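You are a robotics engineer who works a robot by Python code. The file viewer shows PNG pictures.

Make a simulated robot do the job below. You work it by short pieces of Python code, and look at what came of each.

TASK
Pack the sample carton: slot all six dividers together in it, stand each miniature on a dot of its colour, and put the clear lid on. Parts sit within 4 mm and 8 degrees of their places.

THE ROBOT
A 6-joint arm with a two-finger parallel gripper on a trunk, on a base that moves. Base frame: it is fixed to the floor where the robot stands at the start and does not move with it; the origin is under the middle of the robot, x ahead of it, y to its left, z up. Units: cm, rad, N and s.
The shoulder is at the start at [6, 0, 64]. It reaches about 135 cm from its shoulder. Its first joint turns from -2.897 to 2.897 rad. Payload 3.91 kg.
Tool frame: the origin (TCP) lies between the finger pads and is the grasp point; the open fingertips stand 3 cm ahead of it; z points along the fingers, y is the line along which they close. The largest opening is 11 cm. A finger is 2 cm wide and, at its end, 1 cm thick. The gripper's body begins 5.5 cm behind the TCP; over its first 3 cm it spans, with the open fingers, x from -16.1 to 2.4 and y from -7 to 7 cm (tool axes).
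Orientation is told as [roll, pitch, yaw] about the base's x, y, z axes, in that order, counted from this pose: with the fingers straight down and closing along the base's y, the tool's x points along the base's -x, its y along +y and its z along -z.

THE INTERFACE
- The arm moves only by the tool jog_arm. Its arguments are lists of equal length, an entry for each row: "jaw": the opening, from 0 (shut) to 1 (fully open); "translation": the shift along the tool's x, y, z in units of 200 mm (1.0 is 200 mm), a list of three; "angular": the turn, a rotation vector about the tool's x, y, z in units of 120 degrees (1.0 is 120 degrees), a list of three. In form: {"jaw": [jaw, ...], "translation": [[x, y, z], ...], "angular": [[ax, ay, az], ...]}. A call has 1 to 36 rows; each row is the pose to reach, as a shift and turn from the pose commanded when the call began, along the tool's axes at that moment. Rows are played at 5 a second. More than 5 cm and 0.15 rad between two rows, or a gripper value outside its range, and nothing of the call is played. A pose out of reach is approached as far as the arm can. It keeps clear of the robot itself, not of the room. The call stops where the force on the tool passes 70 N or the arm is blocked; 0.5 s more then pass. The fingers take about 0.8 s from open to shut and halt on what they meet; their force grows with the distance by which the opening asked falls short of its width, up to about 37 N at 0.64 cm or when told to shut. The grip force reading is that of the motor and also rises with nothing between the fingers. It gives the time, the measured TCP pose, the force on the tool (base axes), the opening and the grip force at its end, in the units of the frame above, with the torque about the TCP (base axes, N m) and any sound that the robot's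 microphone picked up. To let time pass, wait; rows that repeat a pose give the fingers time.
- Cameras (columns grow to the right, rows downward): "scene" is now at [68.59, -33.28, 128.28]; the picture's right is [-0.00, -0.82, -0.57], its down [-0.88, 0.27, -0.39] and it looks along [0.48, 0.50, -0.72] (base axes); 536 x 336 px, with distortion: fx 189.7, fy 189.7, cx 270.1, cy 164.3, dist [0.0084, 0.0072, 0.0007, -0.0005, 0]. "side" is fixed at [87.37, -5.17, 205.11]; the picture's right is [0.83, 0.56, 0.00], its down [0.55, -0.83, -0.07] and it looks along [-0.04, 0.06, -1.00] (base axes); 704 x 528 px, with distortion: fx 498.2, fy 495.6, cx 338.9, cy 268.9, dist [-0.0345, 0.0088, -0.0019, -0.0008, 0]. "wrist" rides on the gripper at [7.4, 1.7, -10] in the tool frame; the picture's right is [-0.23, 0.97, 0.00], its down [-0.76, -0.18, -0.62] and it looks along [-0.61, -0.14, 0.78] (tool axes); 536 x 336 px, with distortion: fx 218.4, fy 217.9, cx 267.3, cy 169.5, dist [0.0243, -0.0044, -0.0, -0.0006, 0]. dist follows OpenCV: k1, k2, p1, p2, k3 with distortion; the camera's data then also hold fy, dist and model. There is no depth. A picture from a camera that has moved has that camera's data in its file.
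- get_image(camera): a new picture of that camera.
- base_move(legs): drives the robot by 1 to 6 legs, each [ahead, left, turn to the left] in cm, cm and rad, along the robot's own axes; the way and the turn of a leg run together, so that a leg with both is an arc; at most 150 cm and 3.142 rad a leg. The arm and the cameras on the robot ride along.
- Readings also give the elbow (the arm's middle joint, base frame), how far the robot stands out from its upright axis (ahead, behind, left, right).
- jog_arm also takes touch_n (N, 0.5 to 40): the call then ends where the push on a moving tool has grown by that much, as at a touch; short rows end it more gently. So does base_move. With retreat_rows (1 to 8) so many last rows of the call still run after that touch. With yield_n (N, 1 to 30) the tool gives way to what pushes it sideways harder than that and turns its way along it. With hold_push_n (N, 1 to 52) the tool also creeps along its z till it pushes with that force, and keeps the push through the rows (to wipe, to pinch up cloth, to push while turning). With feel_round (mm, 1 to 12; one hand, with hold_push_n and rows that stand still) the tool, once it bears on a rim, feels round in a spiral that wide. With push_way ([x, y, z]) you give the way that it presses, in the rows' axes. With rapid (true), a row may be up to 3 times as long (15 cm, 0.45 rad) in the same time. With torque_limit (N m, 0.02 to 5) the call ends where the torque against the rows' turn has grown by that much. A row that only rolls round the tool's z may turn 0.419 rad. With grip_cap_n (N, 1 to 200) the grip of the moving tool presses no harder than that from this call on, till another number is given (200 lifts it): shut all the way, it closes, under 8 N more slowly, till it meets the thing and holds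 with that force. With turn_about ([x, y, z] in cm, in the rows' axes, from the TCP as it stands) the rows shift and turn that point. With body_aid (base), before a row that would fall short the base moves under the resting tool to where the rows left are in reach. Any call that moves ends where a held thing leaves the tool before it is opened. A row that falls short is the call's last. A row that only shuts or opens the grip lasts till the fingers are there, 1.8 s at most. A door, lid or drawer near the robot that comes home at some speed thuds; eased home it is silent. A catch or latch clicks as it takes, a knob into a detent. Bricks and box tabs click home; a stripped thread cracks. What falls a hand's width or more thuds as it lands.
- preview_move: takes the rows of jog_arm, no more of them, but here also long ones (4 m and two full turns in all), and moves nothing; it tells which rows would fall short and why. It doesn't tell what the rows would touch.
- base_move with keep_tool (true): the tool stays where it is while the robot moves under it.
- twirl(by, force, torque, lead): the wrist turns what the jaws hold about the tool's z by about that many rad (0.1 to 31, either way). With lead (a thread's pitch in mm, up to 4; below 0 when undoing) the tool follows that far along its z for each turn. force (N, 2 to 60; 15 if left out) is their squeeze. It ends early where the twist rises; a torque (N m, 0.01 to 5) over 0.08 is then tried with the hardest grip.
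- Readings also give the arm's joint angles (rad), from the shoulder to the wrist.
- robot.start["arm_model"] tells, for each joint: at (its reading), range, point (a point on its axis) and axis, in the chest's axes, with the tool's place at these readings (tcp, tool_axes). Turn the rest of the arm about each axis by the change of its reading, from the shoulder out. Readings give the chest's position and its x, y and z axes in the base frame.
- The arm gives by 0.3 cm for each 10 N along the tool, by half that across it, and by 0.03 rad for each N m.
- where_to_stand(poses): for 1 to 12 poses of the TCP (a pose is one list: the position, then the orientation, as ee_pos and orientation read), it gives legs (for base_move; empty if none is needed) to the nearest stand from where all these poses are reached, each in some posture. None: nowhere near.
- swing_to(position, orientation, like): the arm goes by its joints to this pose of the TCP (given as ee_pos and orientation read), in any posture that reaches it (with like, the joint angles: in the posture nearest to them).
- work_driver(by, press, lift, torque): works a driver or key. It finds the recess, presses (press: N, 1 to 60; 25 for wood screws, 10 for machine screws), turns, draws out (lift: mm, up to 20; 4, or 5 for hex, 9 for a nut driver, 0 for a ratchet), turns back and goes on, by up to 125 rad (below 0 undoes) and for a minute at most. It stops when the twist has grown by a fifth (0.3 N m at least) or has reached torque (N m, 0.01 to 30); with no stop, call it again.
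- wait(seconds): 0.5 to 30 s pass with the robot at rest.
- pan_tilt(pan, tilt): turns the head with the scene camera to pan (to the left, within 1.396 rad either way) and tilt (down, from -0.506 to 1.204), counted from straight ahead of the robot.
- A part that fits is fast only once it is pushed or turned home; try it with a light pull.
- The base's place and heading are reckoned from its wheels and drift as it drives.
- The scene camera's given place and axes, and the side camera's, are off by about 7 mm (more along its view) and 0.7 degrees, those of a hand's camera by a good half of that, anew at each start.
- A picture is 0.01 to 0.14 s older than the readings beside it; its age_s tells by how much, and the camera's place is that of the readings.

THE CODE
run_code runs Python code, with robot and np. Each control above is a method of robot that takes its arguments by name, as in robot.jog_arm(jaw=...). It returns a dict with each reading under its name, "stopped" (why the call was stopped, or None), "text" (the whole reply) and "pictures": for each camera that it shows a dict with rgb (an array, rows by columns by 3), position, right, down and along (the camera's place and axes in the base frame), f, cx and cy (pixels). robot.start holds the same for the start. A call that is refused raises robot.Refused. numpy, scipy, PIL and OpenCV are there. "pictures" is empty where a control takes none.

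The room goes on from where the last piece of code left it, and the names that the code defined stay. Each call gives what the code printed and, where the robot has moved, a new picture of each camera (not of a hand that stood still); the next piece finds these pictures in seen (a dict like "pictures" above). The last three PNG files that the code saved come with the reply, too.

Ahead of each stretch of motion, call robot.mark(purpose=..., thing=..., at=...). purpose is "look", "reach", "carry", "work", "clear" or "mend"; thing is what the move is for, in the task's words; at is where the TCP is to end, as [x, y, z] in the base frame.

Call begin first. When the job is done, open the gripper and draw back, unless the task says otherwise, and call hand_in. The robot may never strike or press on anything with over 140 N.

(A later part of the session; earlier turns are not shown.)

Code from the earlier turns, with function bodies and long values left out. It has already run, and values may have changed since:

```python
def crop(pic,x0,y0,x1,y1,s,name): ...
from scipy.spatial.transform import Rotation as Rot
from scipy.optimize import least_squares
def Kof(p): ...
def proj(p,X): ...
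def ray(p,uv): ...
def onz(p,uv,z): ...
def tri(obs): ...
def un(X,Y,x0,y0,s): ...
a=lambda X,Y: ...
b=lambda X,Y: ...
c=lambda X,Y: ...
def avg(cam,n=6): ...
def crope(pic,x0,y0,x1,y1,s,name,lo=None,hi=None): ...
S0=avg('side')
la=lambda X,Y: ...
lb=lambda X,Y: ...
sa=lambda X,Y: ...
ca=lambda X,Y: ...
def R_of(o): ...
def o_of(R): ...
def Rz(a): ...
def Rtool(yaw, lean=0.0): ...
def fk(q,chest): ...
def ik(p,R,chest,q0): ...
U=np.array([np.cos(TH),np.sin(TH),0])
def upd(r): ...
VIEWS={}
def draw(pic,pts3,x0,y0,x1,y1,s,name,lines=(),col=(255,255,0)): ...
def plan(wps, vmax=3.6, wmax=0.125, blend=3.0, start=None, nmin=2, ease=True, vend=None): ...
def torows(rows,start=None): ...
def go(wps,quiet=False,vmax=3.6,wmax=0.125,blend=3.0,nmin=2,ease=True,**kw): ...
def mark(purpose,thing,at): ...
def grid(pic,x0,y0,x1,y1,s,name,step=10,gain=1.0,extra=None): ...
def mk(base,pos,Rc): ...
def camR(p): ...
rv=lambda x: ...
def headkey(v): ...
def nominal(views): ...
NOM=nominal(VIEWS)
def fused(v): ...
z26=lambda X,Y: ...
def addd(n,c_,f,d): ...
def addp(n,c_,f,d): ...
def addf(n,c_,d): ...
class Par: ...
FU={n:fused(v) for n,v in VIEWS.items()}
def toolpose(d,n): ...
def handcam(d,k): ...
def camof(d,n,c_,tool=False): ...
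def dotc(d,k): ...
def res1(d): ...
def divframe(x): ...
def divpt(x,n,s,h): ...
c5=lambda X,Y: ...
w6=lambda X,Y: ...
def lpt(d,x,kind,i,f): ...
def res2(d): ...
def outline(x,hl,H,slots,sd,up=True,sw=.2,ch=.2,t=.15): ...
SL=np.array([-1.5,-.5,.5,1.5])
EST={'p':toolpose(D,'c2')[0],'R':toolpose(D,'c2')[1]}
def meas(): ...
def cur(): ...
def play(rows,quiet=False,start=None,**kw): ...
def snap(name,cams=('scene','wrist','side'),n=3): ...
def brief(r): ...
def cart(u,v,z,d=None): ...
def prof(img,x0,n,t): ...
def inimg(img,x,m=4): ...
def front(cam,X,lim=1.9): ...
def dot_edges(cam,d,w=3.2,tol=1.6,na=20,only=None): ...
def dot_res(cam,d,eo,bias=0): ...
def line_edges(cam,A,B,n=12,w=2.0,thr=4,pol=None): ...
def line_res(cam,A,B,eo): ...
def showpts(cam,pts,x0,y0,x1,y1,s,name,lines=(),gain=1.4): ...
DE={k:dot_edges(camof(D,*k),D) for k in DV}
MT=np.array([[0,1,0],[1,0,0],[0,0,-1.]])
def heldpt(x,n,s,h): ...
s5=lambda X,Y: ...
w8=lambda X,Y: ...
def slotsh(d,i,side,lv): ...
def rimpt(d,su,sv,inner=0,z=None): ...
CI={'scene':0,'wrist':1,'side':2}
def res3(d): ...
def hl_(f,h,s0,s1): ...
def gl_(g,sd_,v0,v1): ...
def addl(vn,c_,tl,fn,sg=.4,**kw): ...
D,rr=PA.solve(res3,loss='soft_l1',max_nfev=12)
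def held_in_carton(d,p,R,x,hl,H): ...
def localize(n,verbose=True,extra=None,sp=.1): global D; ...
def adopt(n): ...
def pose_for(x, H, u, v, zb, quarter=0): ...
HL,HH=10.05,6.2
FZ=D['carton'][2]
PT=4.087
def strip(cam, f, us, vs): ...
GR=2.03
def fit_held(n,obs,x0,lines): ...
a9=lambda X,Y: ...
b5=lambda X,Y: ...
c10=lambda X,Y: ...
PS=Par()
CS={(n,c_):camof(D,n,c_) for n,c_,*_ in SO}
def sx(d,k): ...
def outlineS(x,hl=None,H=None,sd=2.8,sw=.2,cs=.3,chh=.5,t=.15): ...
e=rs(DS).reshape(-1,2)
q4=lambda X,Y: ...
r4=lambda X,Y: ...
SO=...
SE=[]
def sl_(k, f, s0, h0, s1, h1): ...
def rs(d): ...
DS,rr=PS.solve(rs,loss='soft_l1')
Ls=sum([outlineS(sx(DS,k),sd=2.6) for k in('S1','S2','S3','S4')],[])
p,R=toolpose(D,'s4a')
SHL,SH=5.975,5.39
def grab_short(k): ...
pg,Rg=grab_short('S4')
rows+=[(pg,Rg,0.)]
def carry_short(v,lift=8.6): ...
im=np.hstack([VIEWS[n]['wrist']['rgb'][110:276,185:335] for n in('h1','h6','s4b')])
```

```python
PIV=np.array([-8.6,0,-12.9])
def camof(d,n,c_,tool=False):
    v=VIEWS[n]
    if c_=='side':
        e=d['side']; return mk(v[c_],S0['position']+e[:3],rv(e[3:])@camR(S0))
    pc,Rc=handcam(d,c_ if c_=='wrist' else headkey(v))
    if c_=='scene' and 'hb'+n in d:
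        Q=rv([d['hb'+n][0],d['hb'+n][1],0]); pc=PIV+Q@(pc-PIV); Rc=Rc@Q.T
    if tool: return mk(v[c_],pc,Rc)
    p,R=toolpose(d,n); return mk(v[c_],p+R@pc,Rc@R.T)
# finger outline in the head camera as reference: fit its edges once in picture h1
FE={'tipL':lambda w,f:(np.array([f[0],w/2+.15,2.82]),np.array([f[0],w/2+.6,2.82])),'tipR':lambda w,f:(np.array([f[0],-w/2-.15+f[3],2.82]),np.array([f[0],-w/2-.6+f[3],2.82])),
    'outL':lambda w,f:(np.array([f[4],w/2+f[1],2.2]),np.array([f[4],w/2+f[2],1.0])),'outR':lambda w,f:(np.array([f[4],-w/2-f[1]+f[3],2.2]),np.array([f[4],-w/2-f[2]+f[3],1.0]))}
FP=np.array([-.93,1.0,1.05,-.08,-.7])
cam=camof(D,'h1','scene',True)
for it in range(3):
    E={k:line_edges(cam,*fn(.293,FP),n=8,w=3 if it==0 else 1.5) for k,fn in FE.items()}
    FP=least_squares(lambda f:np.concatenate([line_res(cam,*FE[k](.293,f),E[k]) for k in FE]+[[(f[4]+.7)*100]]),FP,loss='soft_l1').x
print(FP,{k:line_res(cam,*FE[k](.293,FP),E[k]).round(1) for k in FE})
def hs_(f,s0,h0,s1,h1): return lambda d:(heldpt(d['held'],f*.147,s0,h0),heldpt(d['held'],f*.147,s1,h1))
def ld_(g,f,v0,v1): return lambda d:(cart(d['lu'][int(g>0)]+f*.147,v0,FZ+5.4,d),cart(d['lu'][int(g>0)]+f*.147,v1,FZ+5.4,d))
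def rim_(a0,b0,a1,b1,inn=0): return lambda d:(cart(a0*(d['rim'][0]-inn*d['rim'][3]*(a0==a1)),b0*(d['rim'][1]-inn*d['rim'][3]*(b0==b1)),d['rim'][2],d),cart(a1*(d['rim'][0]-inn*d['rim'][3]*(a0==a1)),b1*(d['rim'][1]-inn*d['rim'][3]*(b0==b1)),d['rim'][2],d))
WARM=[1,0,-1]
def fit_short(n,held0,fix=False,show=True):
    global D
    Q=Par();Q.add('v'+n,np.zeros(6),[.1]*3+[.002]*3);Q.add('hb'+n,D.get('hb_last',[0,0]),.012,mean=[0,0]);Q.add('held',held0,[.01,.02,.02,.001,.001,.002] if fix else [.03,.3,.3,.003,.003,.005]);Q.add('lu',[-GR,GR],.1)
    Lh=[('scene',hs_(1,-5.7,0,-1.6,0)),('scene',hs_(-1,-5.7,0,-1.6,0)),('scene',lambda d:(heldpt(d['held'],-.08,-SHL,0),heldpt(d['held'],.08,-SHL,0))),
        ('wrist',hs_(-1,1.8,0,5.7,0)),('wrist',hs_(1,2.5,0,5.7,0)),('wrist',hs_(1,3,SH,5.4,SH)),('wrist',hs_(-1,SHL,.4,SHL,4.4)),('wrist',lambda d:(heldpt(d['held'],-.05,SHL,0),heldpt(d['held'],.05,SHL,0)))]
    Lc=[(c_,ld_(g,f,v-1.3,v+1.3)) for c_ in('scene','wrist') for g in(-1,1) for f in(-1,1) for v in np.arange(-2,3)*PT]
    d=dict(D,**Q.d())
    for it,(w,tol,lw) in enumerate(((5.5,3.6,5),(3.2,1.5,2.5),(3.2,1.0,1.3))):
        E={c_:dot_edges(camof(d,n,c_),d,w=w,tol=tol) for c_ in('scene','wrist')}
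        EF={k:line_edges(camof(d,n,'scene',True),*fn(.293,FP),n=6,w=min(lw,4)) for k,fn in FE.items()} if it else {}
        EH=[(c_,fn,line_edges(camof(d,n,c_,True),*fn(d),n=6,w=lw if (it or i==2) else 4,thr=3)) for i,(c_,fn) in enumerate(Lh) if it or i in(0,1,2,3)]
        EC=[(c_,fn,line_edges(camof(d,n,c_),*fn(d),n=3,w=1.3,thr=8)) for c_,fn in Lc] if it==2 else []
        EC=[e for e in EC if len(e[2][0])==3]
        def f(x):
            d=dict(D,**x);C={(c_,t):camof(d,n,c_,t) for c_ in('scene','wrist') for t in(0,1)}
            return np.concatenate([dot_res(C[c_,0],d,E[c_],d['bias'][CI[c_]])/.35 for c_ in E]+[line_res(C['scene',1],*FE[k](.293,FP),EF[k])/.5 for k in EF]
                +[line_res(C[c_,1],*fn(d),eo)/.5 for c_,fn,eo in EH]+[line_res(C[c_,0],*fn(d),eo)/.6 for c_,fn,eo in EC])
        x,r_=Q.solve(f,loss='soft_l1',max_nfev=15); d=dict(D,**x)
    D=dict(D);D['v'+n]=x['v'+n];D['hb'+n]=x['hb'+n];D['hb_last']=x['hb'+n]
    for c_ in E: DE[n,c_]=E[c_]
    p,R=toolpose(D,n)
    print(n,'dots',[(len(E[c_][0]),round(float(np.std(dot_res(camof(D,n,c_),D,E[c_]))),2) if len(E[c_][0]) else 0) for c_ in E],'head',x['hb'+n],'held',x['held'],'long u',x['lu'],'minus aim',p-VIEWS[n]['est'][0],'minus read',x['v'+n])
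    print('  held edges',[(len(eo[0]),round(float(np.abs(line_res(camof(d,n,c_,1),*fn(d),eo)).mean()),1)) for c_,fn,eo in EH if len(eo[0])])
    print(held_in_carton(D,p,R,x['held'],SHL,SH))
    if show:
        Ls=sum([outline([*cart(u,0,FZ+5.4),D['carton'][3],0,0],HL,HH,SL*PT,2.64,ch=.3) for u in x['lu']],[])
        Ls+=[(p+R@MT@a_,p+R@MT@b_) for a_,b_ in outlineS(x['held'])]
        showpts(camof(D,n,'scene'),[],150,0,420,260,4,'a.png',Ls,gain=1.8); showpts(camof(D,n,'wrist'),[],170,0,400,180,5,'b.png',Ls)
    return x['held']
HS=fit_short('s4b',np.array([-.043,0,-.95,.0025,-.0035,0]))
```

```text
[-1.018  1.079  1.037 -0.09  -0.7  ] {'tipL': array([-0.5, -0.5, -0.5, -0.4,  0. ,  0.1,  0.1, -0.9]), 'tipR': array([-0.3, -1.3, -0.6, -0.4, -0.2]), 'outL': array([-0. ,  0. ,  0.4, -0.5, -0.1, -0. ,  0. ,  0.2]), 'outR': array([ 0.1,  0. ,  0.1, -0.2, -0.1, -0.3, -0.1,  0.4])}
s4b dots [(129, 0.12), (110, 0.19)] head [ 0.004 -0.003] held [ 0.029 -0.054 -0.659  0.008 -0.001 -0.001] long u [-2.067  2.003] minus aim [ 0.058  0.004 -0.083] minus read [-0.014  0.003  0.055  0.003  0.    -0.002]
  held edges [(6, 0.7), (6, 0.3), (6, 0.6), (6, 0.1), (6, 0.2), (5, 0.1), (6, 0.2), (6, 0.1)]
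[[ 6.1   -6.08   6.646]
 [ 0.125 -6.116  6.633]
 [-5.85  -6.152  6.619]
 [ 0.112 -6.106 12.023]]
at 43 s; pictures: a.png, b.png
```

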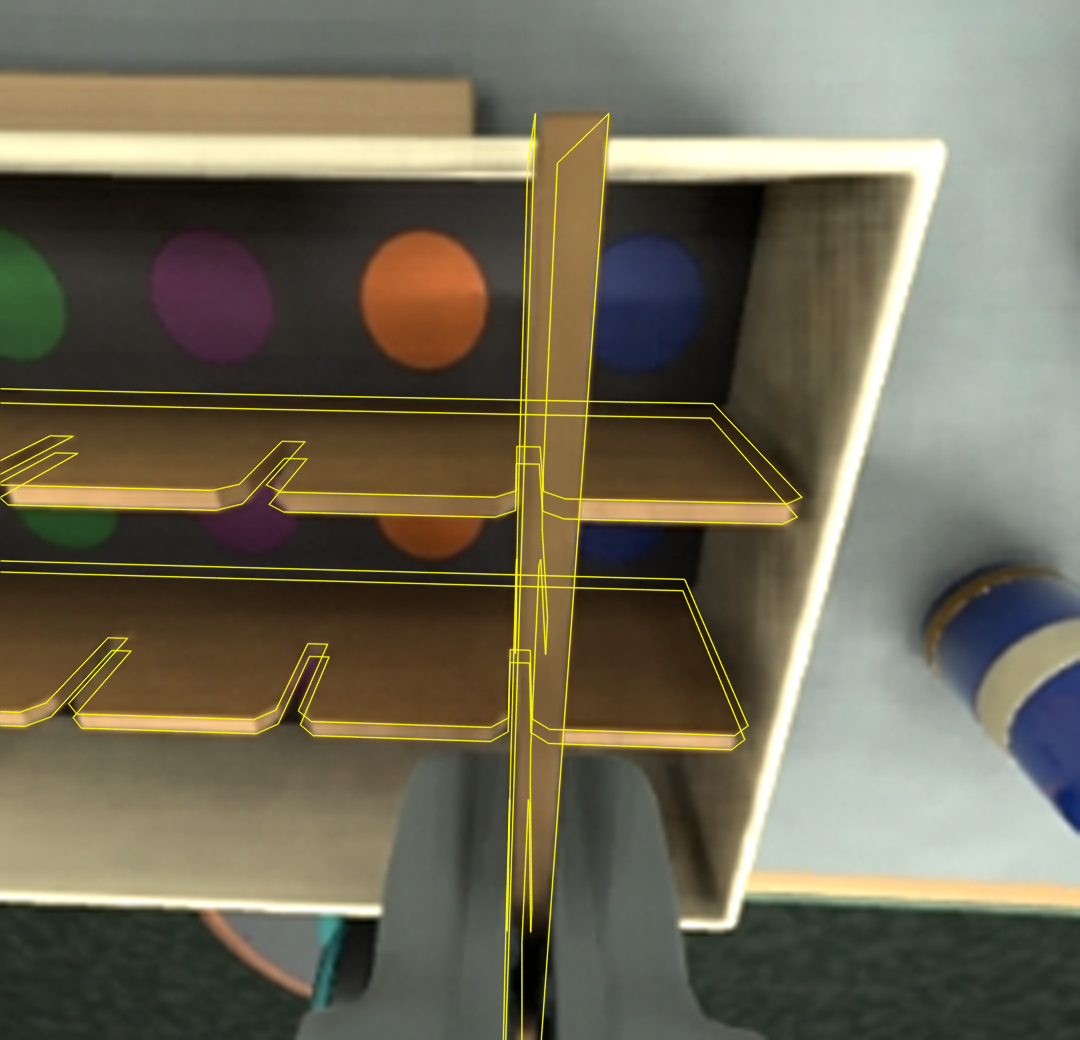

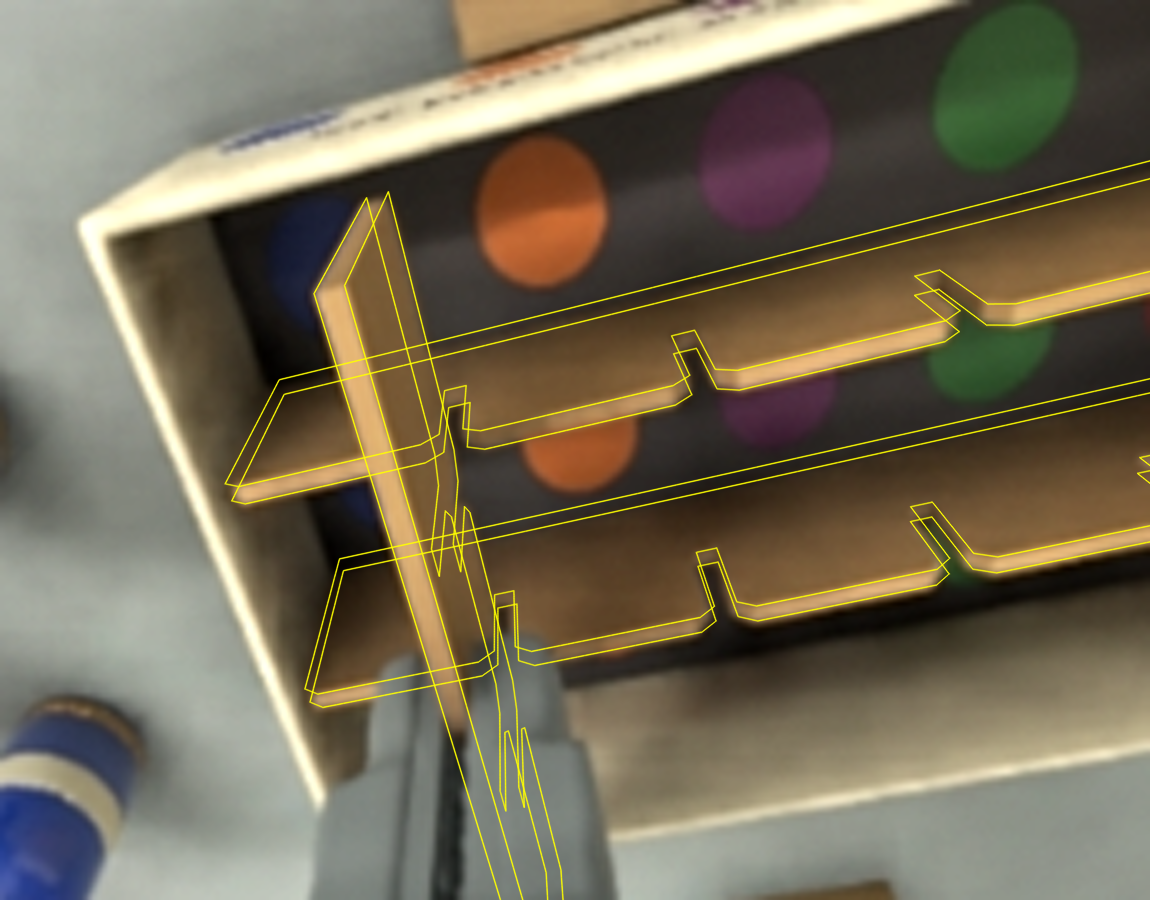

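```python
_Par_add=Par.add
def fit_short2(n,held0,fix=False,show=True):
    def add(s,k,v,sd,mean=None):
        if k=='held' and not fix: sd=[.02,.3,.04,.002,.003,.004]
        _Par_add(s,k,v,sd,mean)
    Par.add=add
    try: return fit_short(n,held0,fix,show)
    finally: Par.add=_Par_add
HS=fit_short2('s4b',np.array([-.043,0,-.93,.0025,-.0035,0]),show=False)
def insert_short(n,HS,v,u=-.02):
    adopt(n); p,R=cur()
    pt,Rt=pose_for(HS,SH,u,v,FZ-.45,1); mark('work','short divider',pt+[0,0,.45])
    rows=plan([(np.r_[pt[:2],p[2]-.3],Rt),(pt,Rt)],vmax=.5,blend=.1,ease=False)
    return play(rows,touch_n=8)
insert_short('s4b',HS,-1.5*PT); snap('s4c'); fit_short2('s4c',HS,fix=True)
```

```text
s4b dots [(129, 0.11), (110, 0.2)] head [ 0.004 -0.003] held [ 0.01  -0.074 -0.841  0.009 -0.002  0.002] long u [-2.068  2.002] minus aim [ 0.055  0.005 -0.078] minus read [-0.017  0.004  0.06   0.003 -0.    -0.002]
  held edges [(5, 0.8), (6, 0.4), (6, 0.5), (6, 0.2), (6, 0.2), (5, 0.1), (6, 0.1), (6, 0.1)]
[[ 6.101 -6.086  6.452]
 [ 0.127 -6.129  6.456]
 [-5.848 -6.172  6.459]
 [ 0.13  -6.125 11.846]]
t 46.2 pos [75.71, -2.33, 95.49] ori [-0.003, 0.0, 0.115] F [-0.2, 0.4, 1.6] T [0.0, -0.03, 0.01] w 0.2 gf 37.0 stopped stopped in row 14: the force on the tool changed by as much as was asked; the commanded pose now lies on the row's line, as far along as the tool got
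   > stopped in row 14: the force on the tool changed by as much as was asked; the commanded pose now lies on the row's line, as far along as the tool got
   rows 14 read-aim [-0.067  0.047  0.474] [-0.001  0.002  0.001]
s4c dots [(79, 0.19), (60, 0.16)] head [ 0.006 -0.002] held [-0.009 -0.077 -0.842  0.008 -0.002 -0.016] long u [-1.963  1.999] minus aim [-0.031  0.104  0.081] minus read [-0.076 -0.027  0.022  0.004 -0.013 -0.001]
  held edges [(6, 0.6), (6, 0.3), (6, 0.2), (6, 0.2), (6, 0.2), (6, 0.1), (4, 0.8), (6, 0.6)]
[[ 6.046 -5.99   0.283]
 [ 0.074 -5.982  0.107]
 [-5.899 -5.974 -0.069]
 [-0.085 -5.987  5.495]]
at 46 s; pictures: scene, wrist, side, a.png, b.png
```

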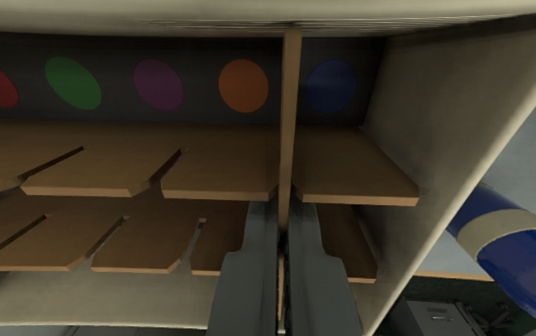

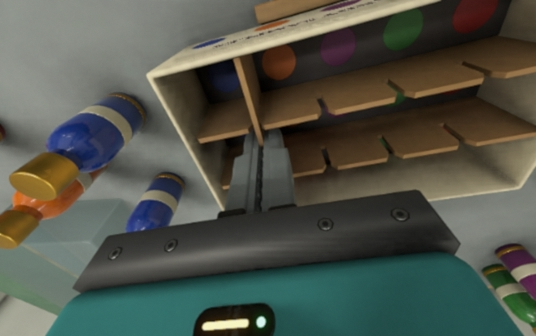

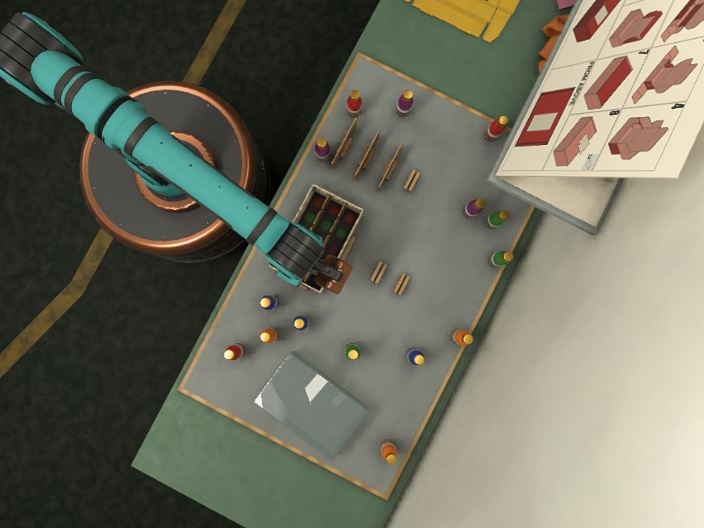

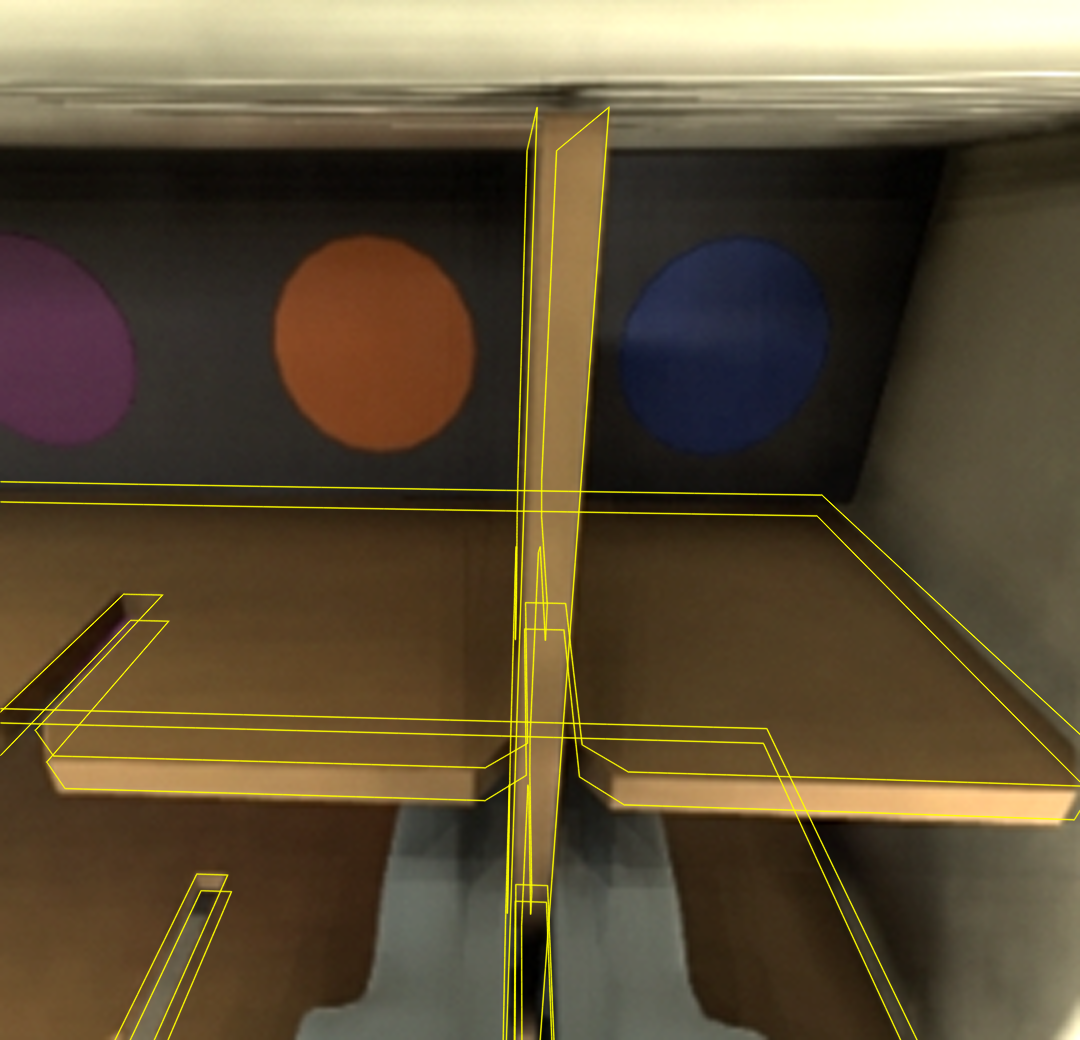

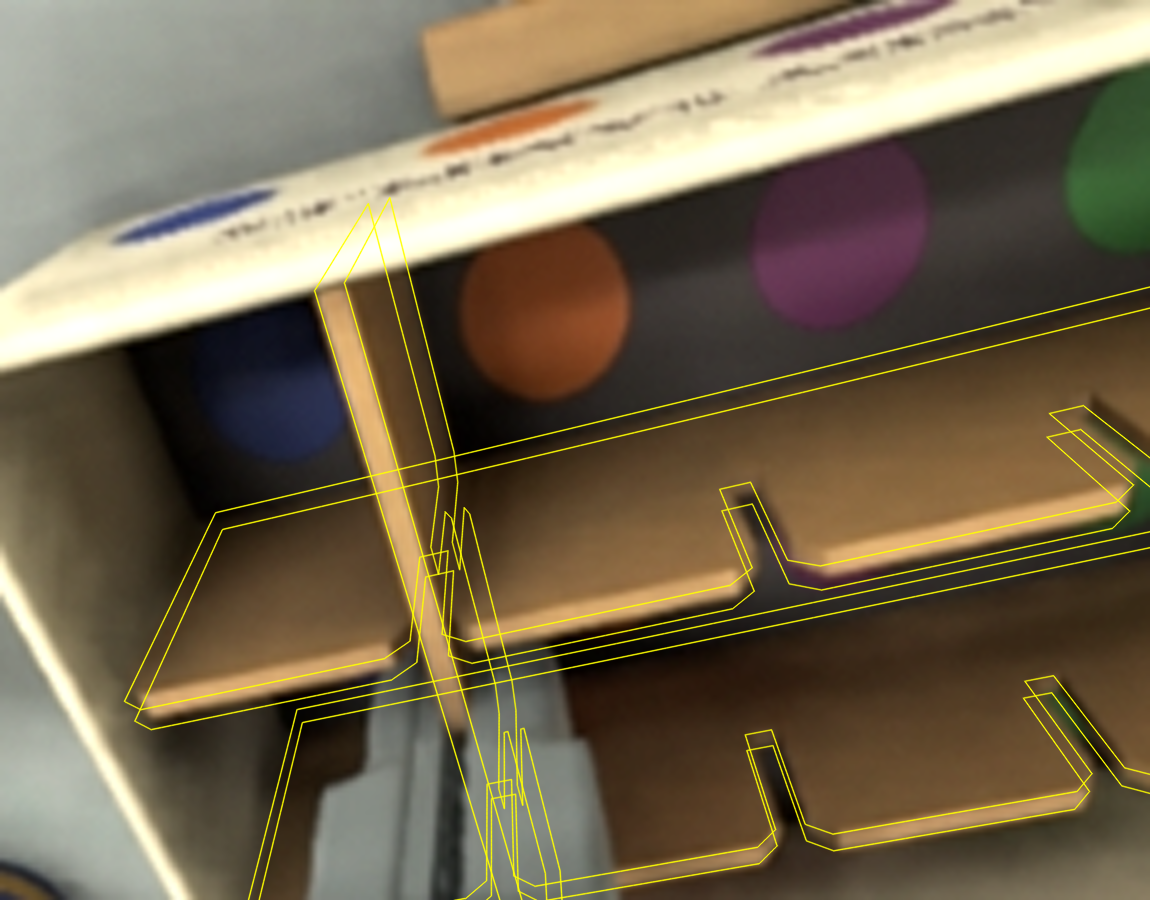

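```python
def fetch_short(k,dz=.9):
    p,R=cur(); mark('clear','short divider',p+[0,0,5]); play([(p,R,.15)],quiet=True)
    pg,Rg=grab_short(k); pg=pg+[0,0,dz-.9]-.08*U
    mark('reach','short divider',pg)
    rows=plan([(p+[0,0,6.2],R,.18),(pg+[0,0,7.5],Rg,.22),(pg,Rg,.17)],blend=2.5,vend=.3)
    return pg,Rg,rows
EST.update(p=FU['s4c'][0],R=FU['s4c'][1])
pg,Rg,rows=fetch_short('S3'); play(rows+[(pg,Rg,0.)])
carry_short(-.5*PT); snap('s3b'); HS=fit_short2('s3b',np.array([-.02,0,-.88,.005,-.003,0]))
```

```text
t 52.0 pos [79.31, 27.36, 94.39] ori [0.001, 0.005, -1.449] F [-0.2, 0.3, 1.4] T [0.03, -0.03, 0.01] w 0.19 gf 36.7 stopped None
   rows 20 read-aim [0.09  0.043 0.051] [ 0.005 -0.    -0.001]
t 56.9 pos [75.35, 1.77, 102.19] ori [0.006, -0.005, 0.121] F [-0.2, -0.3, 0.5] T [0.01, -0.03, 0.01] w 0.19 gf 37.7 stopped None
   rows 18 read-aim [-0.019  0.072  0.19 ] [ 0.007 -0.004 -0.002]
s3b dots [(114, 0.12), (93, 0.16)] head [ 0.004 -0.003] held [ 0.01   0.056 -0.867  0.007 -0.002 -0.002] long u [-2.066  2.006] minus aim [-0.069 -0.093  0.102] minus read [-0.083 -0.11  -0.011  0.003  0.001 -0.001]
  held edges [(6, 0.9), (6, 0.4), (6, 0.1), (6, 0.2), (6, 0.1), (6, 0.1), (6, 0.1), (6, 0.2)]
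[[ 5.877 -2.019  6.649]
 [-0.098 -2.053  6.61 ]
 [-6.073 -2.087  6.572]
 [-0.132 -2.11  12.   ]]
at 57 s; pictures: scene, wrist, side, a.png, b.png
```

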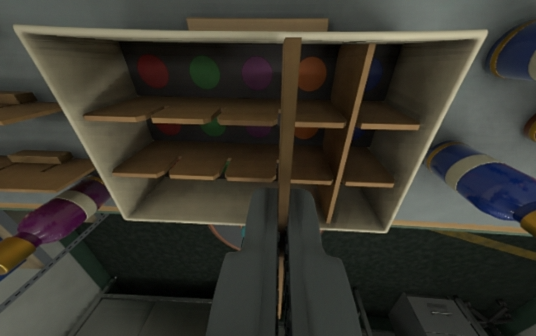

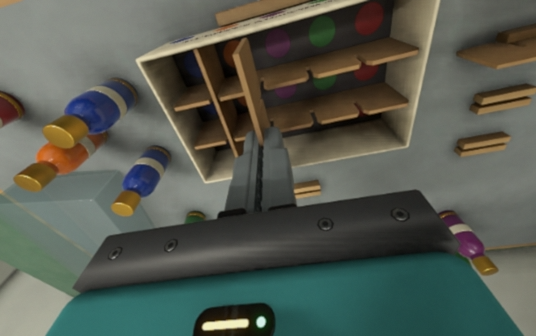

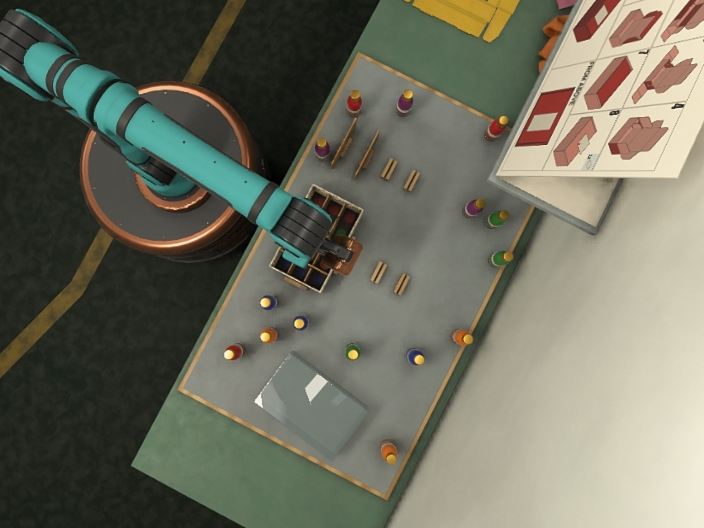

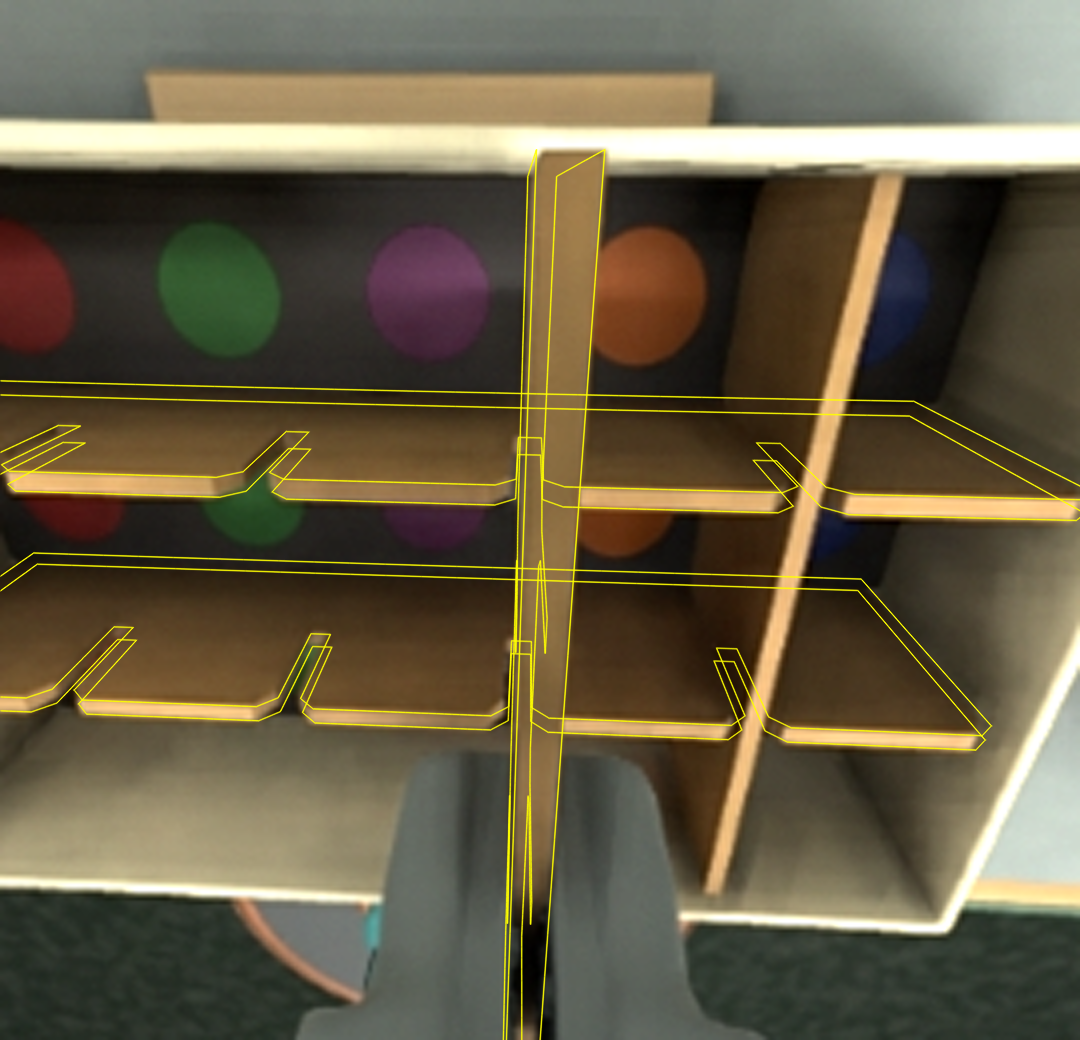

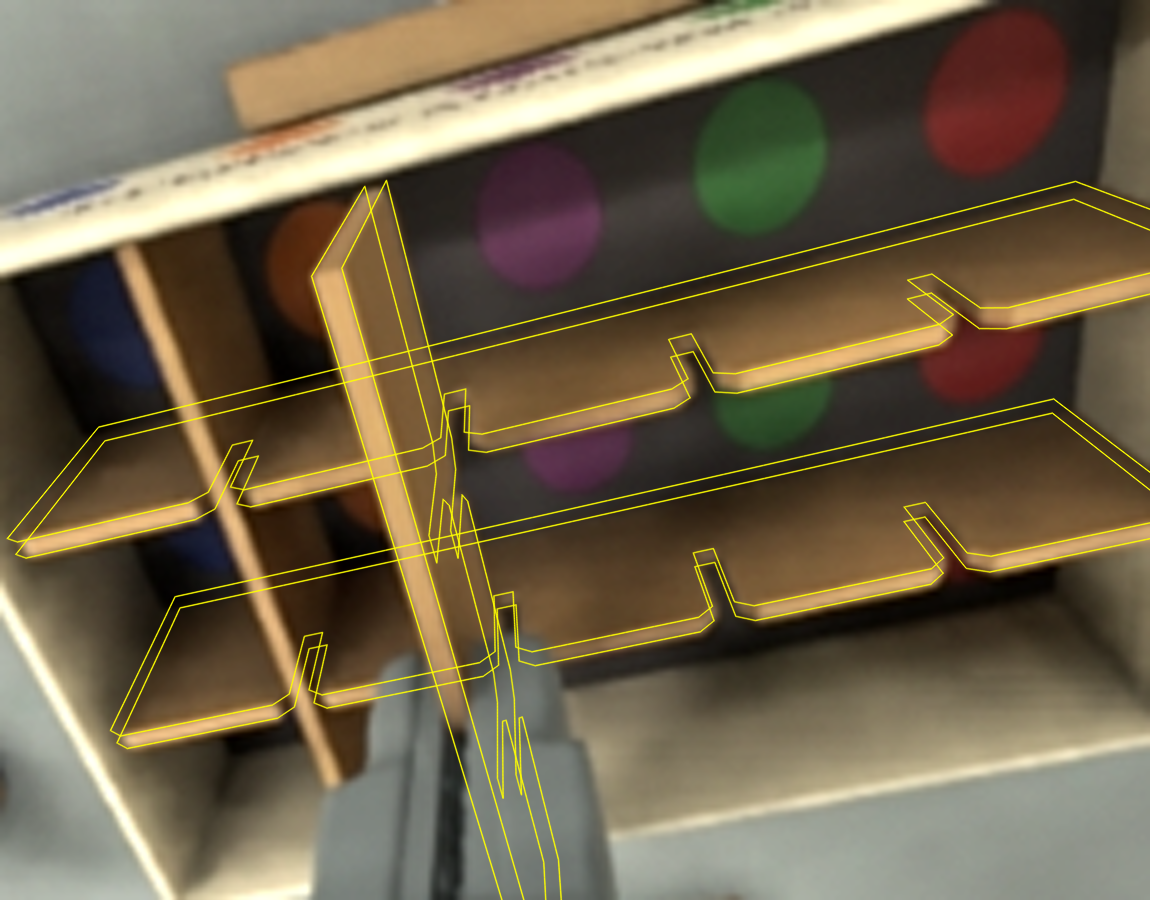

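```python
HS[3]=.005
r=insert_short('s3b',HS,-.5*PT+.02); snap('s3c',n=1); p,R=FU['s3c']; EST.update(p=p,R=R)
zb=(p+R@heldpt(HS,0,0,SH))[2]-FZ; print('bottom over floor',zb)
if abs(zb)<.2:
    pg,Rg,rows=fetch_short('S2'); play(rows+[(pg,Rg,0.)])
    carry_short(.5*PT,lift=9.5); snap('s2b'); HS=fit_short2('s2b',np.array([-.02,0,-.88,.005,-.003,0]))
```

```text
t 60.6 pos [75.53, 1.8, 95.67] ori [-0.003, 0.005, 0.122] F [1.3, 0.2, -0.1] T [0.01, -0.04, 0.03] w 0.19 gf 36.7 stopped stopped in row 15: the force on the tool changed by as much as was asked; the commanded pose now lies on the row's line, as far along as the tool got
   > stopped in row 15: the force on the tool changed by as much as was asked; the commanded pose now lies on the row's line, as far along as the tool got
   rows 15 read-aim [0.125 0.087 0.628] [-0.001  0.002  0.004]
bottom over floor 0.13773305785521472
t 66.3 pos [73.22, 26.71, 94.22] ori [0.001, -0.004, -1.451] F [2.0, 2.6, 2.0] T [0.04, -0.11, -0.03] w 0.18 gf 36.7 stopped None
   rows 20 read-aim [-0.07   0.15  -0.119] [-0.004 -0.001 -0.003]
t 70.8 pos [74.84, 5.73, 101.84] ori [-0.004, -0.002, 0.117] F [0.3, -0.1, -0.1] T [0.0, -0.02, 0.01] w 0.18 gf 36.9 stopped None
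   rows 18 read-aim [-0.028 -0.024 -0.16 ] [-0.004 -0.002 -0.006]
s2b dots [(73, 0.15), (58, 0.14)] head [ 0.005 -0.003] held [-0.009  0.056 -0.732  0.009 -0.003  0.001] long u [-1.976  2.121] minus aim [-0.145 -0.107 -0.12 ] minus read [-0.146 -0.096  0.042  0.004  0.    -0.005]
  held edges [(5, 0.8), (6, 0.4), (6, 0.0), (6, 0.3), (6, 0.2), (6, 0.1), (6, 0.2), (6, 0.2)]
[[ 5.77   1.945  6.529]
 [-0.205  1.958  6.522]
 [-6.18   1.972  6.516]
 [-0.211  1.946 11.912]]
at 71 s; pictures: scene, wrist, side, a.png, b.png
```

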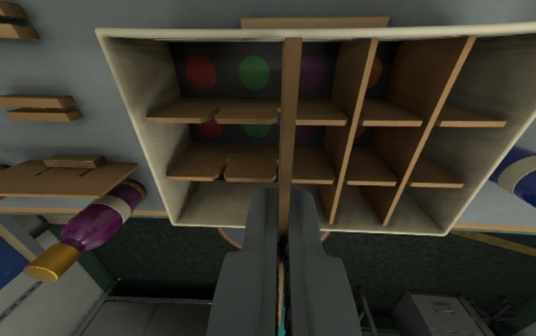

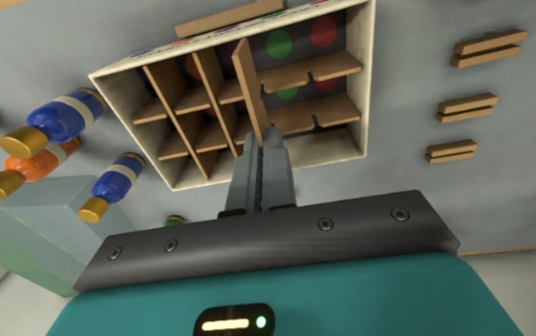

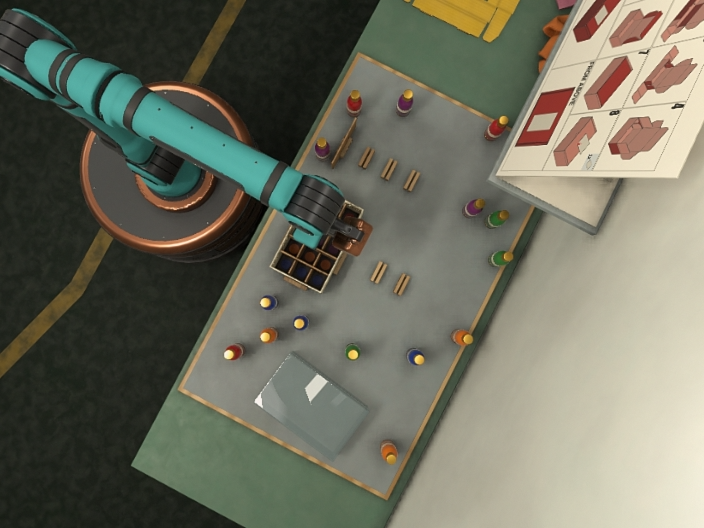

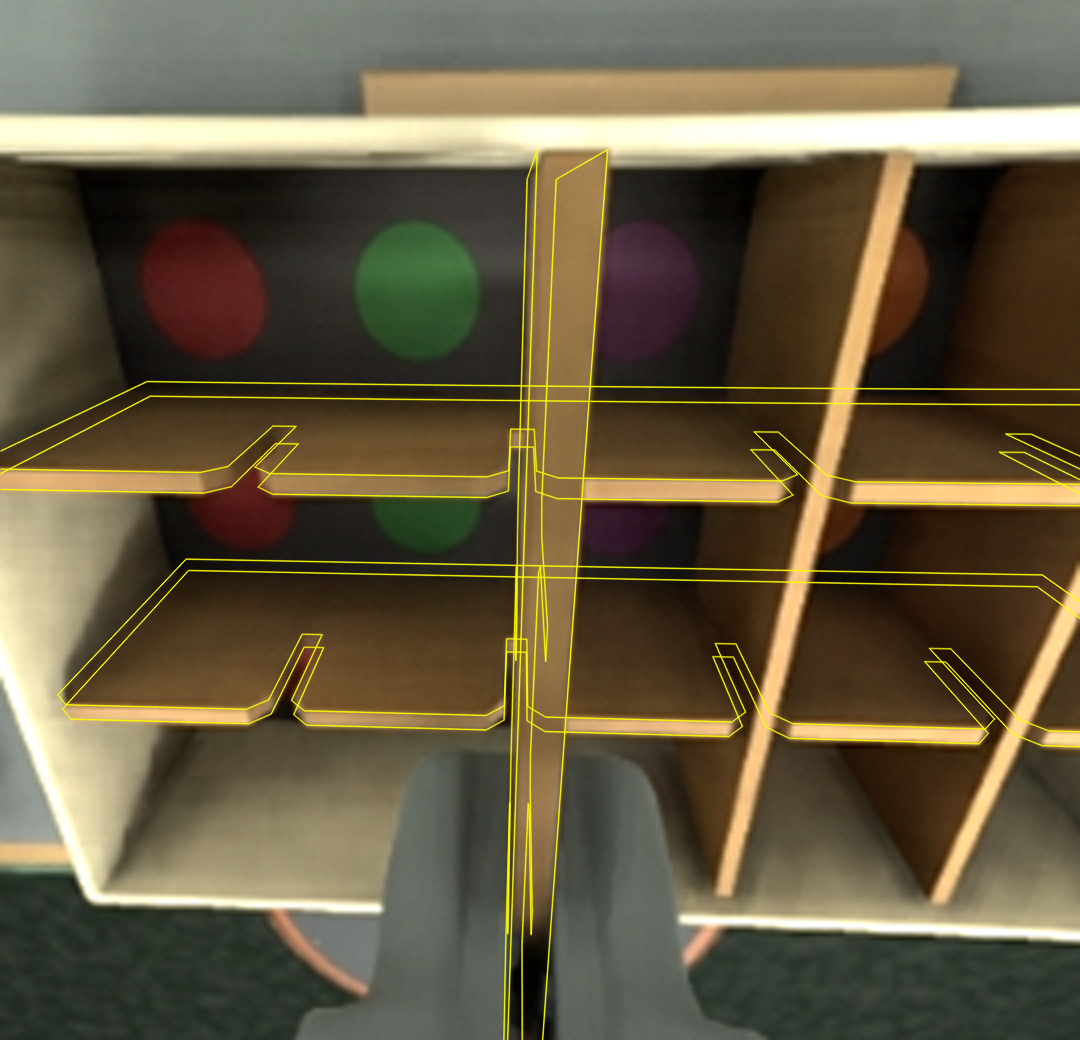

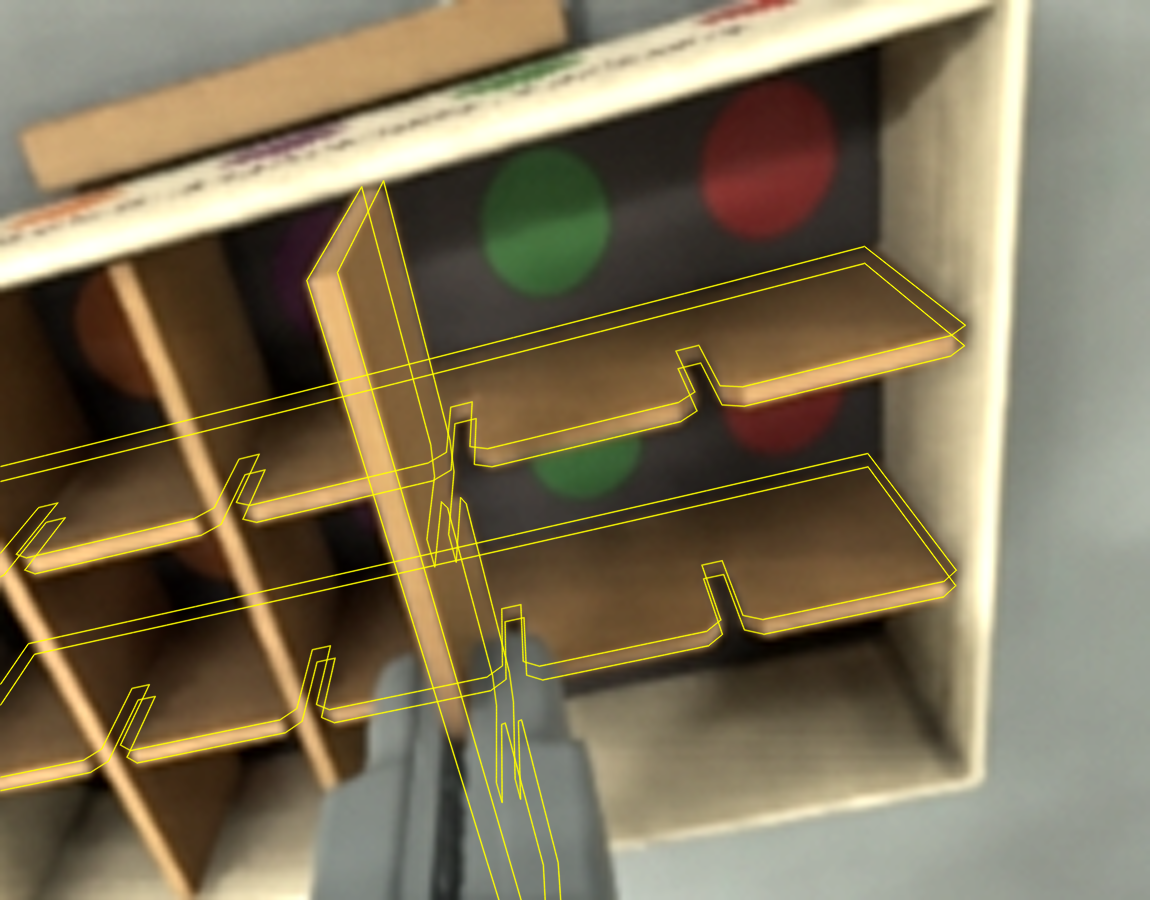

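```python
HS[3]=.006
r=insert_short('s2b',HS,.5*PT+.02,u=.03); snap('s2c',n=1); p,R=FU['s2c']; EST.update(p=p,R=R)
zb=(p+R@heldpt(HS,0,0,SH))[2]-FZ; print('bottom over floor',zb)
if abs(zb)<.25:
    p,R=cur(); mark('clear','short divider',p+[0,0,5]); play([(p,R,.15)],quiet=True)
    pg,Rg=grab_short('S1'); pg=pg+[0,0,.25]-.03*U
    mark('reach','short divider',pg)
    go([(p+[0,0,7],R,.18),(pg+[0,0,8.5],Rg,.2),(pg+[0,0,3],Rg,.17)],blend=2.2); snap('s1a')
    D['vs1a']=np.zeros(6);D['hbs1a']=D['hb_last']
    Ls=outlineS(sx(DS,'S1'))+[(np.r_[D['P3'],88],np.r_[D['P3'],97.64])]
    showpts(camof(D,'s1a','scene'),[],150,0,536,336,3.4,'a.png',Ls); showpts(camof(D,'s1a','wrist'),[],0,0,400,230,3.4,'b.png',Ls)
```

```text
t 74.7 pos [75.09, 5.8, 95.36] ori [-0.003, -0.005, 0.125] F [0.0, 0.4, 0.3] T [0.0, -0.01, -0.03] w 0.18 gf 36.6 stopped stopped in row 15: the force on the tool changed by as much as was asked; the commanded pose now lies on the row's line, as far along as the tool got
   > stopped in row 15: the force on the tool changed by as much as was asked; the commanded pose now lies on the row's line, as far along as the tool got
   rows 15 read-aim [0.142 0.006 0.453] [ 0.    -0.004  0.008]
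bottom over floor 0.05808521074318662
t 79.5 pos [67.37, 25.92, 97.56] ori [-0.007, 0.001, -1.449] F [0.2, -0.6, 0.1] T [-0.01, -0.03, 0.01] w 1.85 gf 0.1 stopped None
   rows 18 read-aim [-0.006  0.091 -0.029] [ 0.     0.007 -0.001]
at 80 s; pictures: scene, wrist, side, a.png, b.png
```

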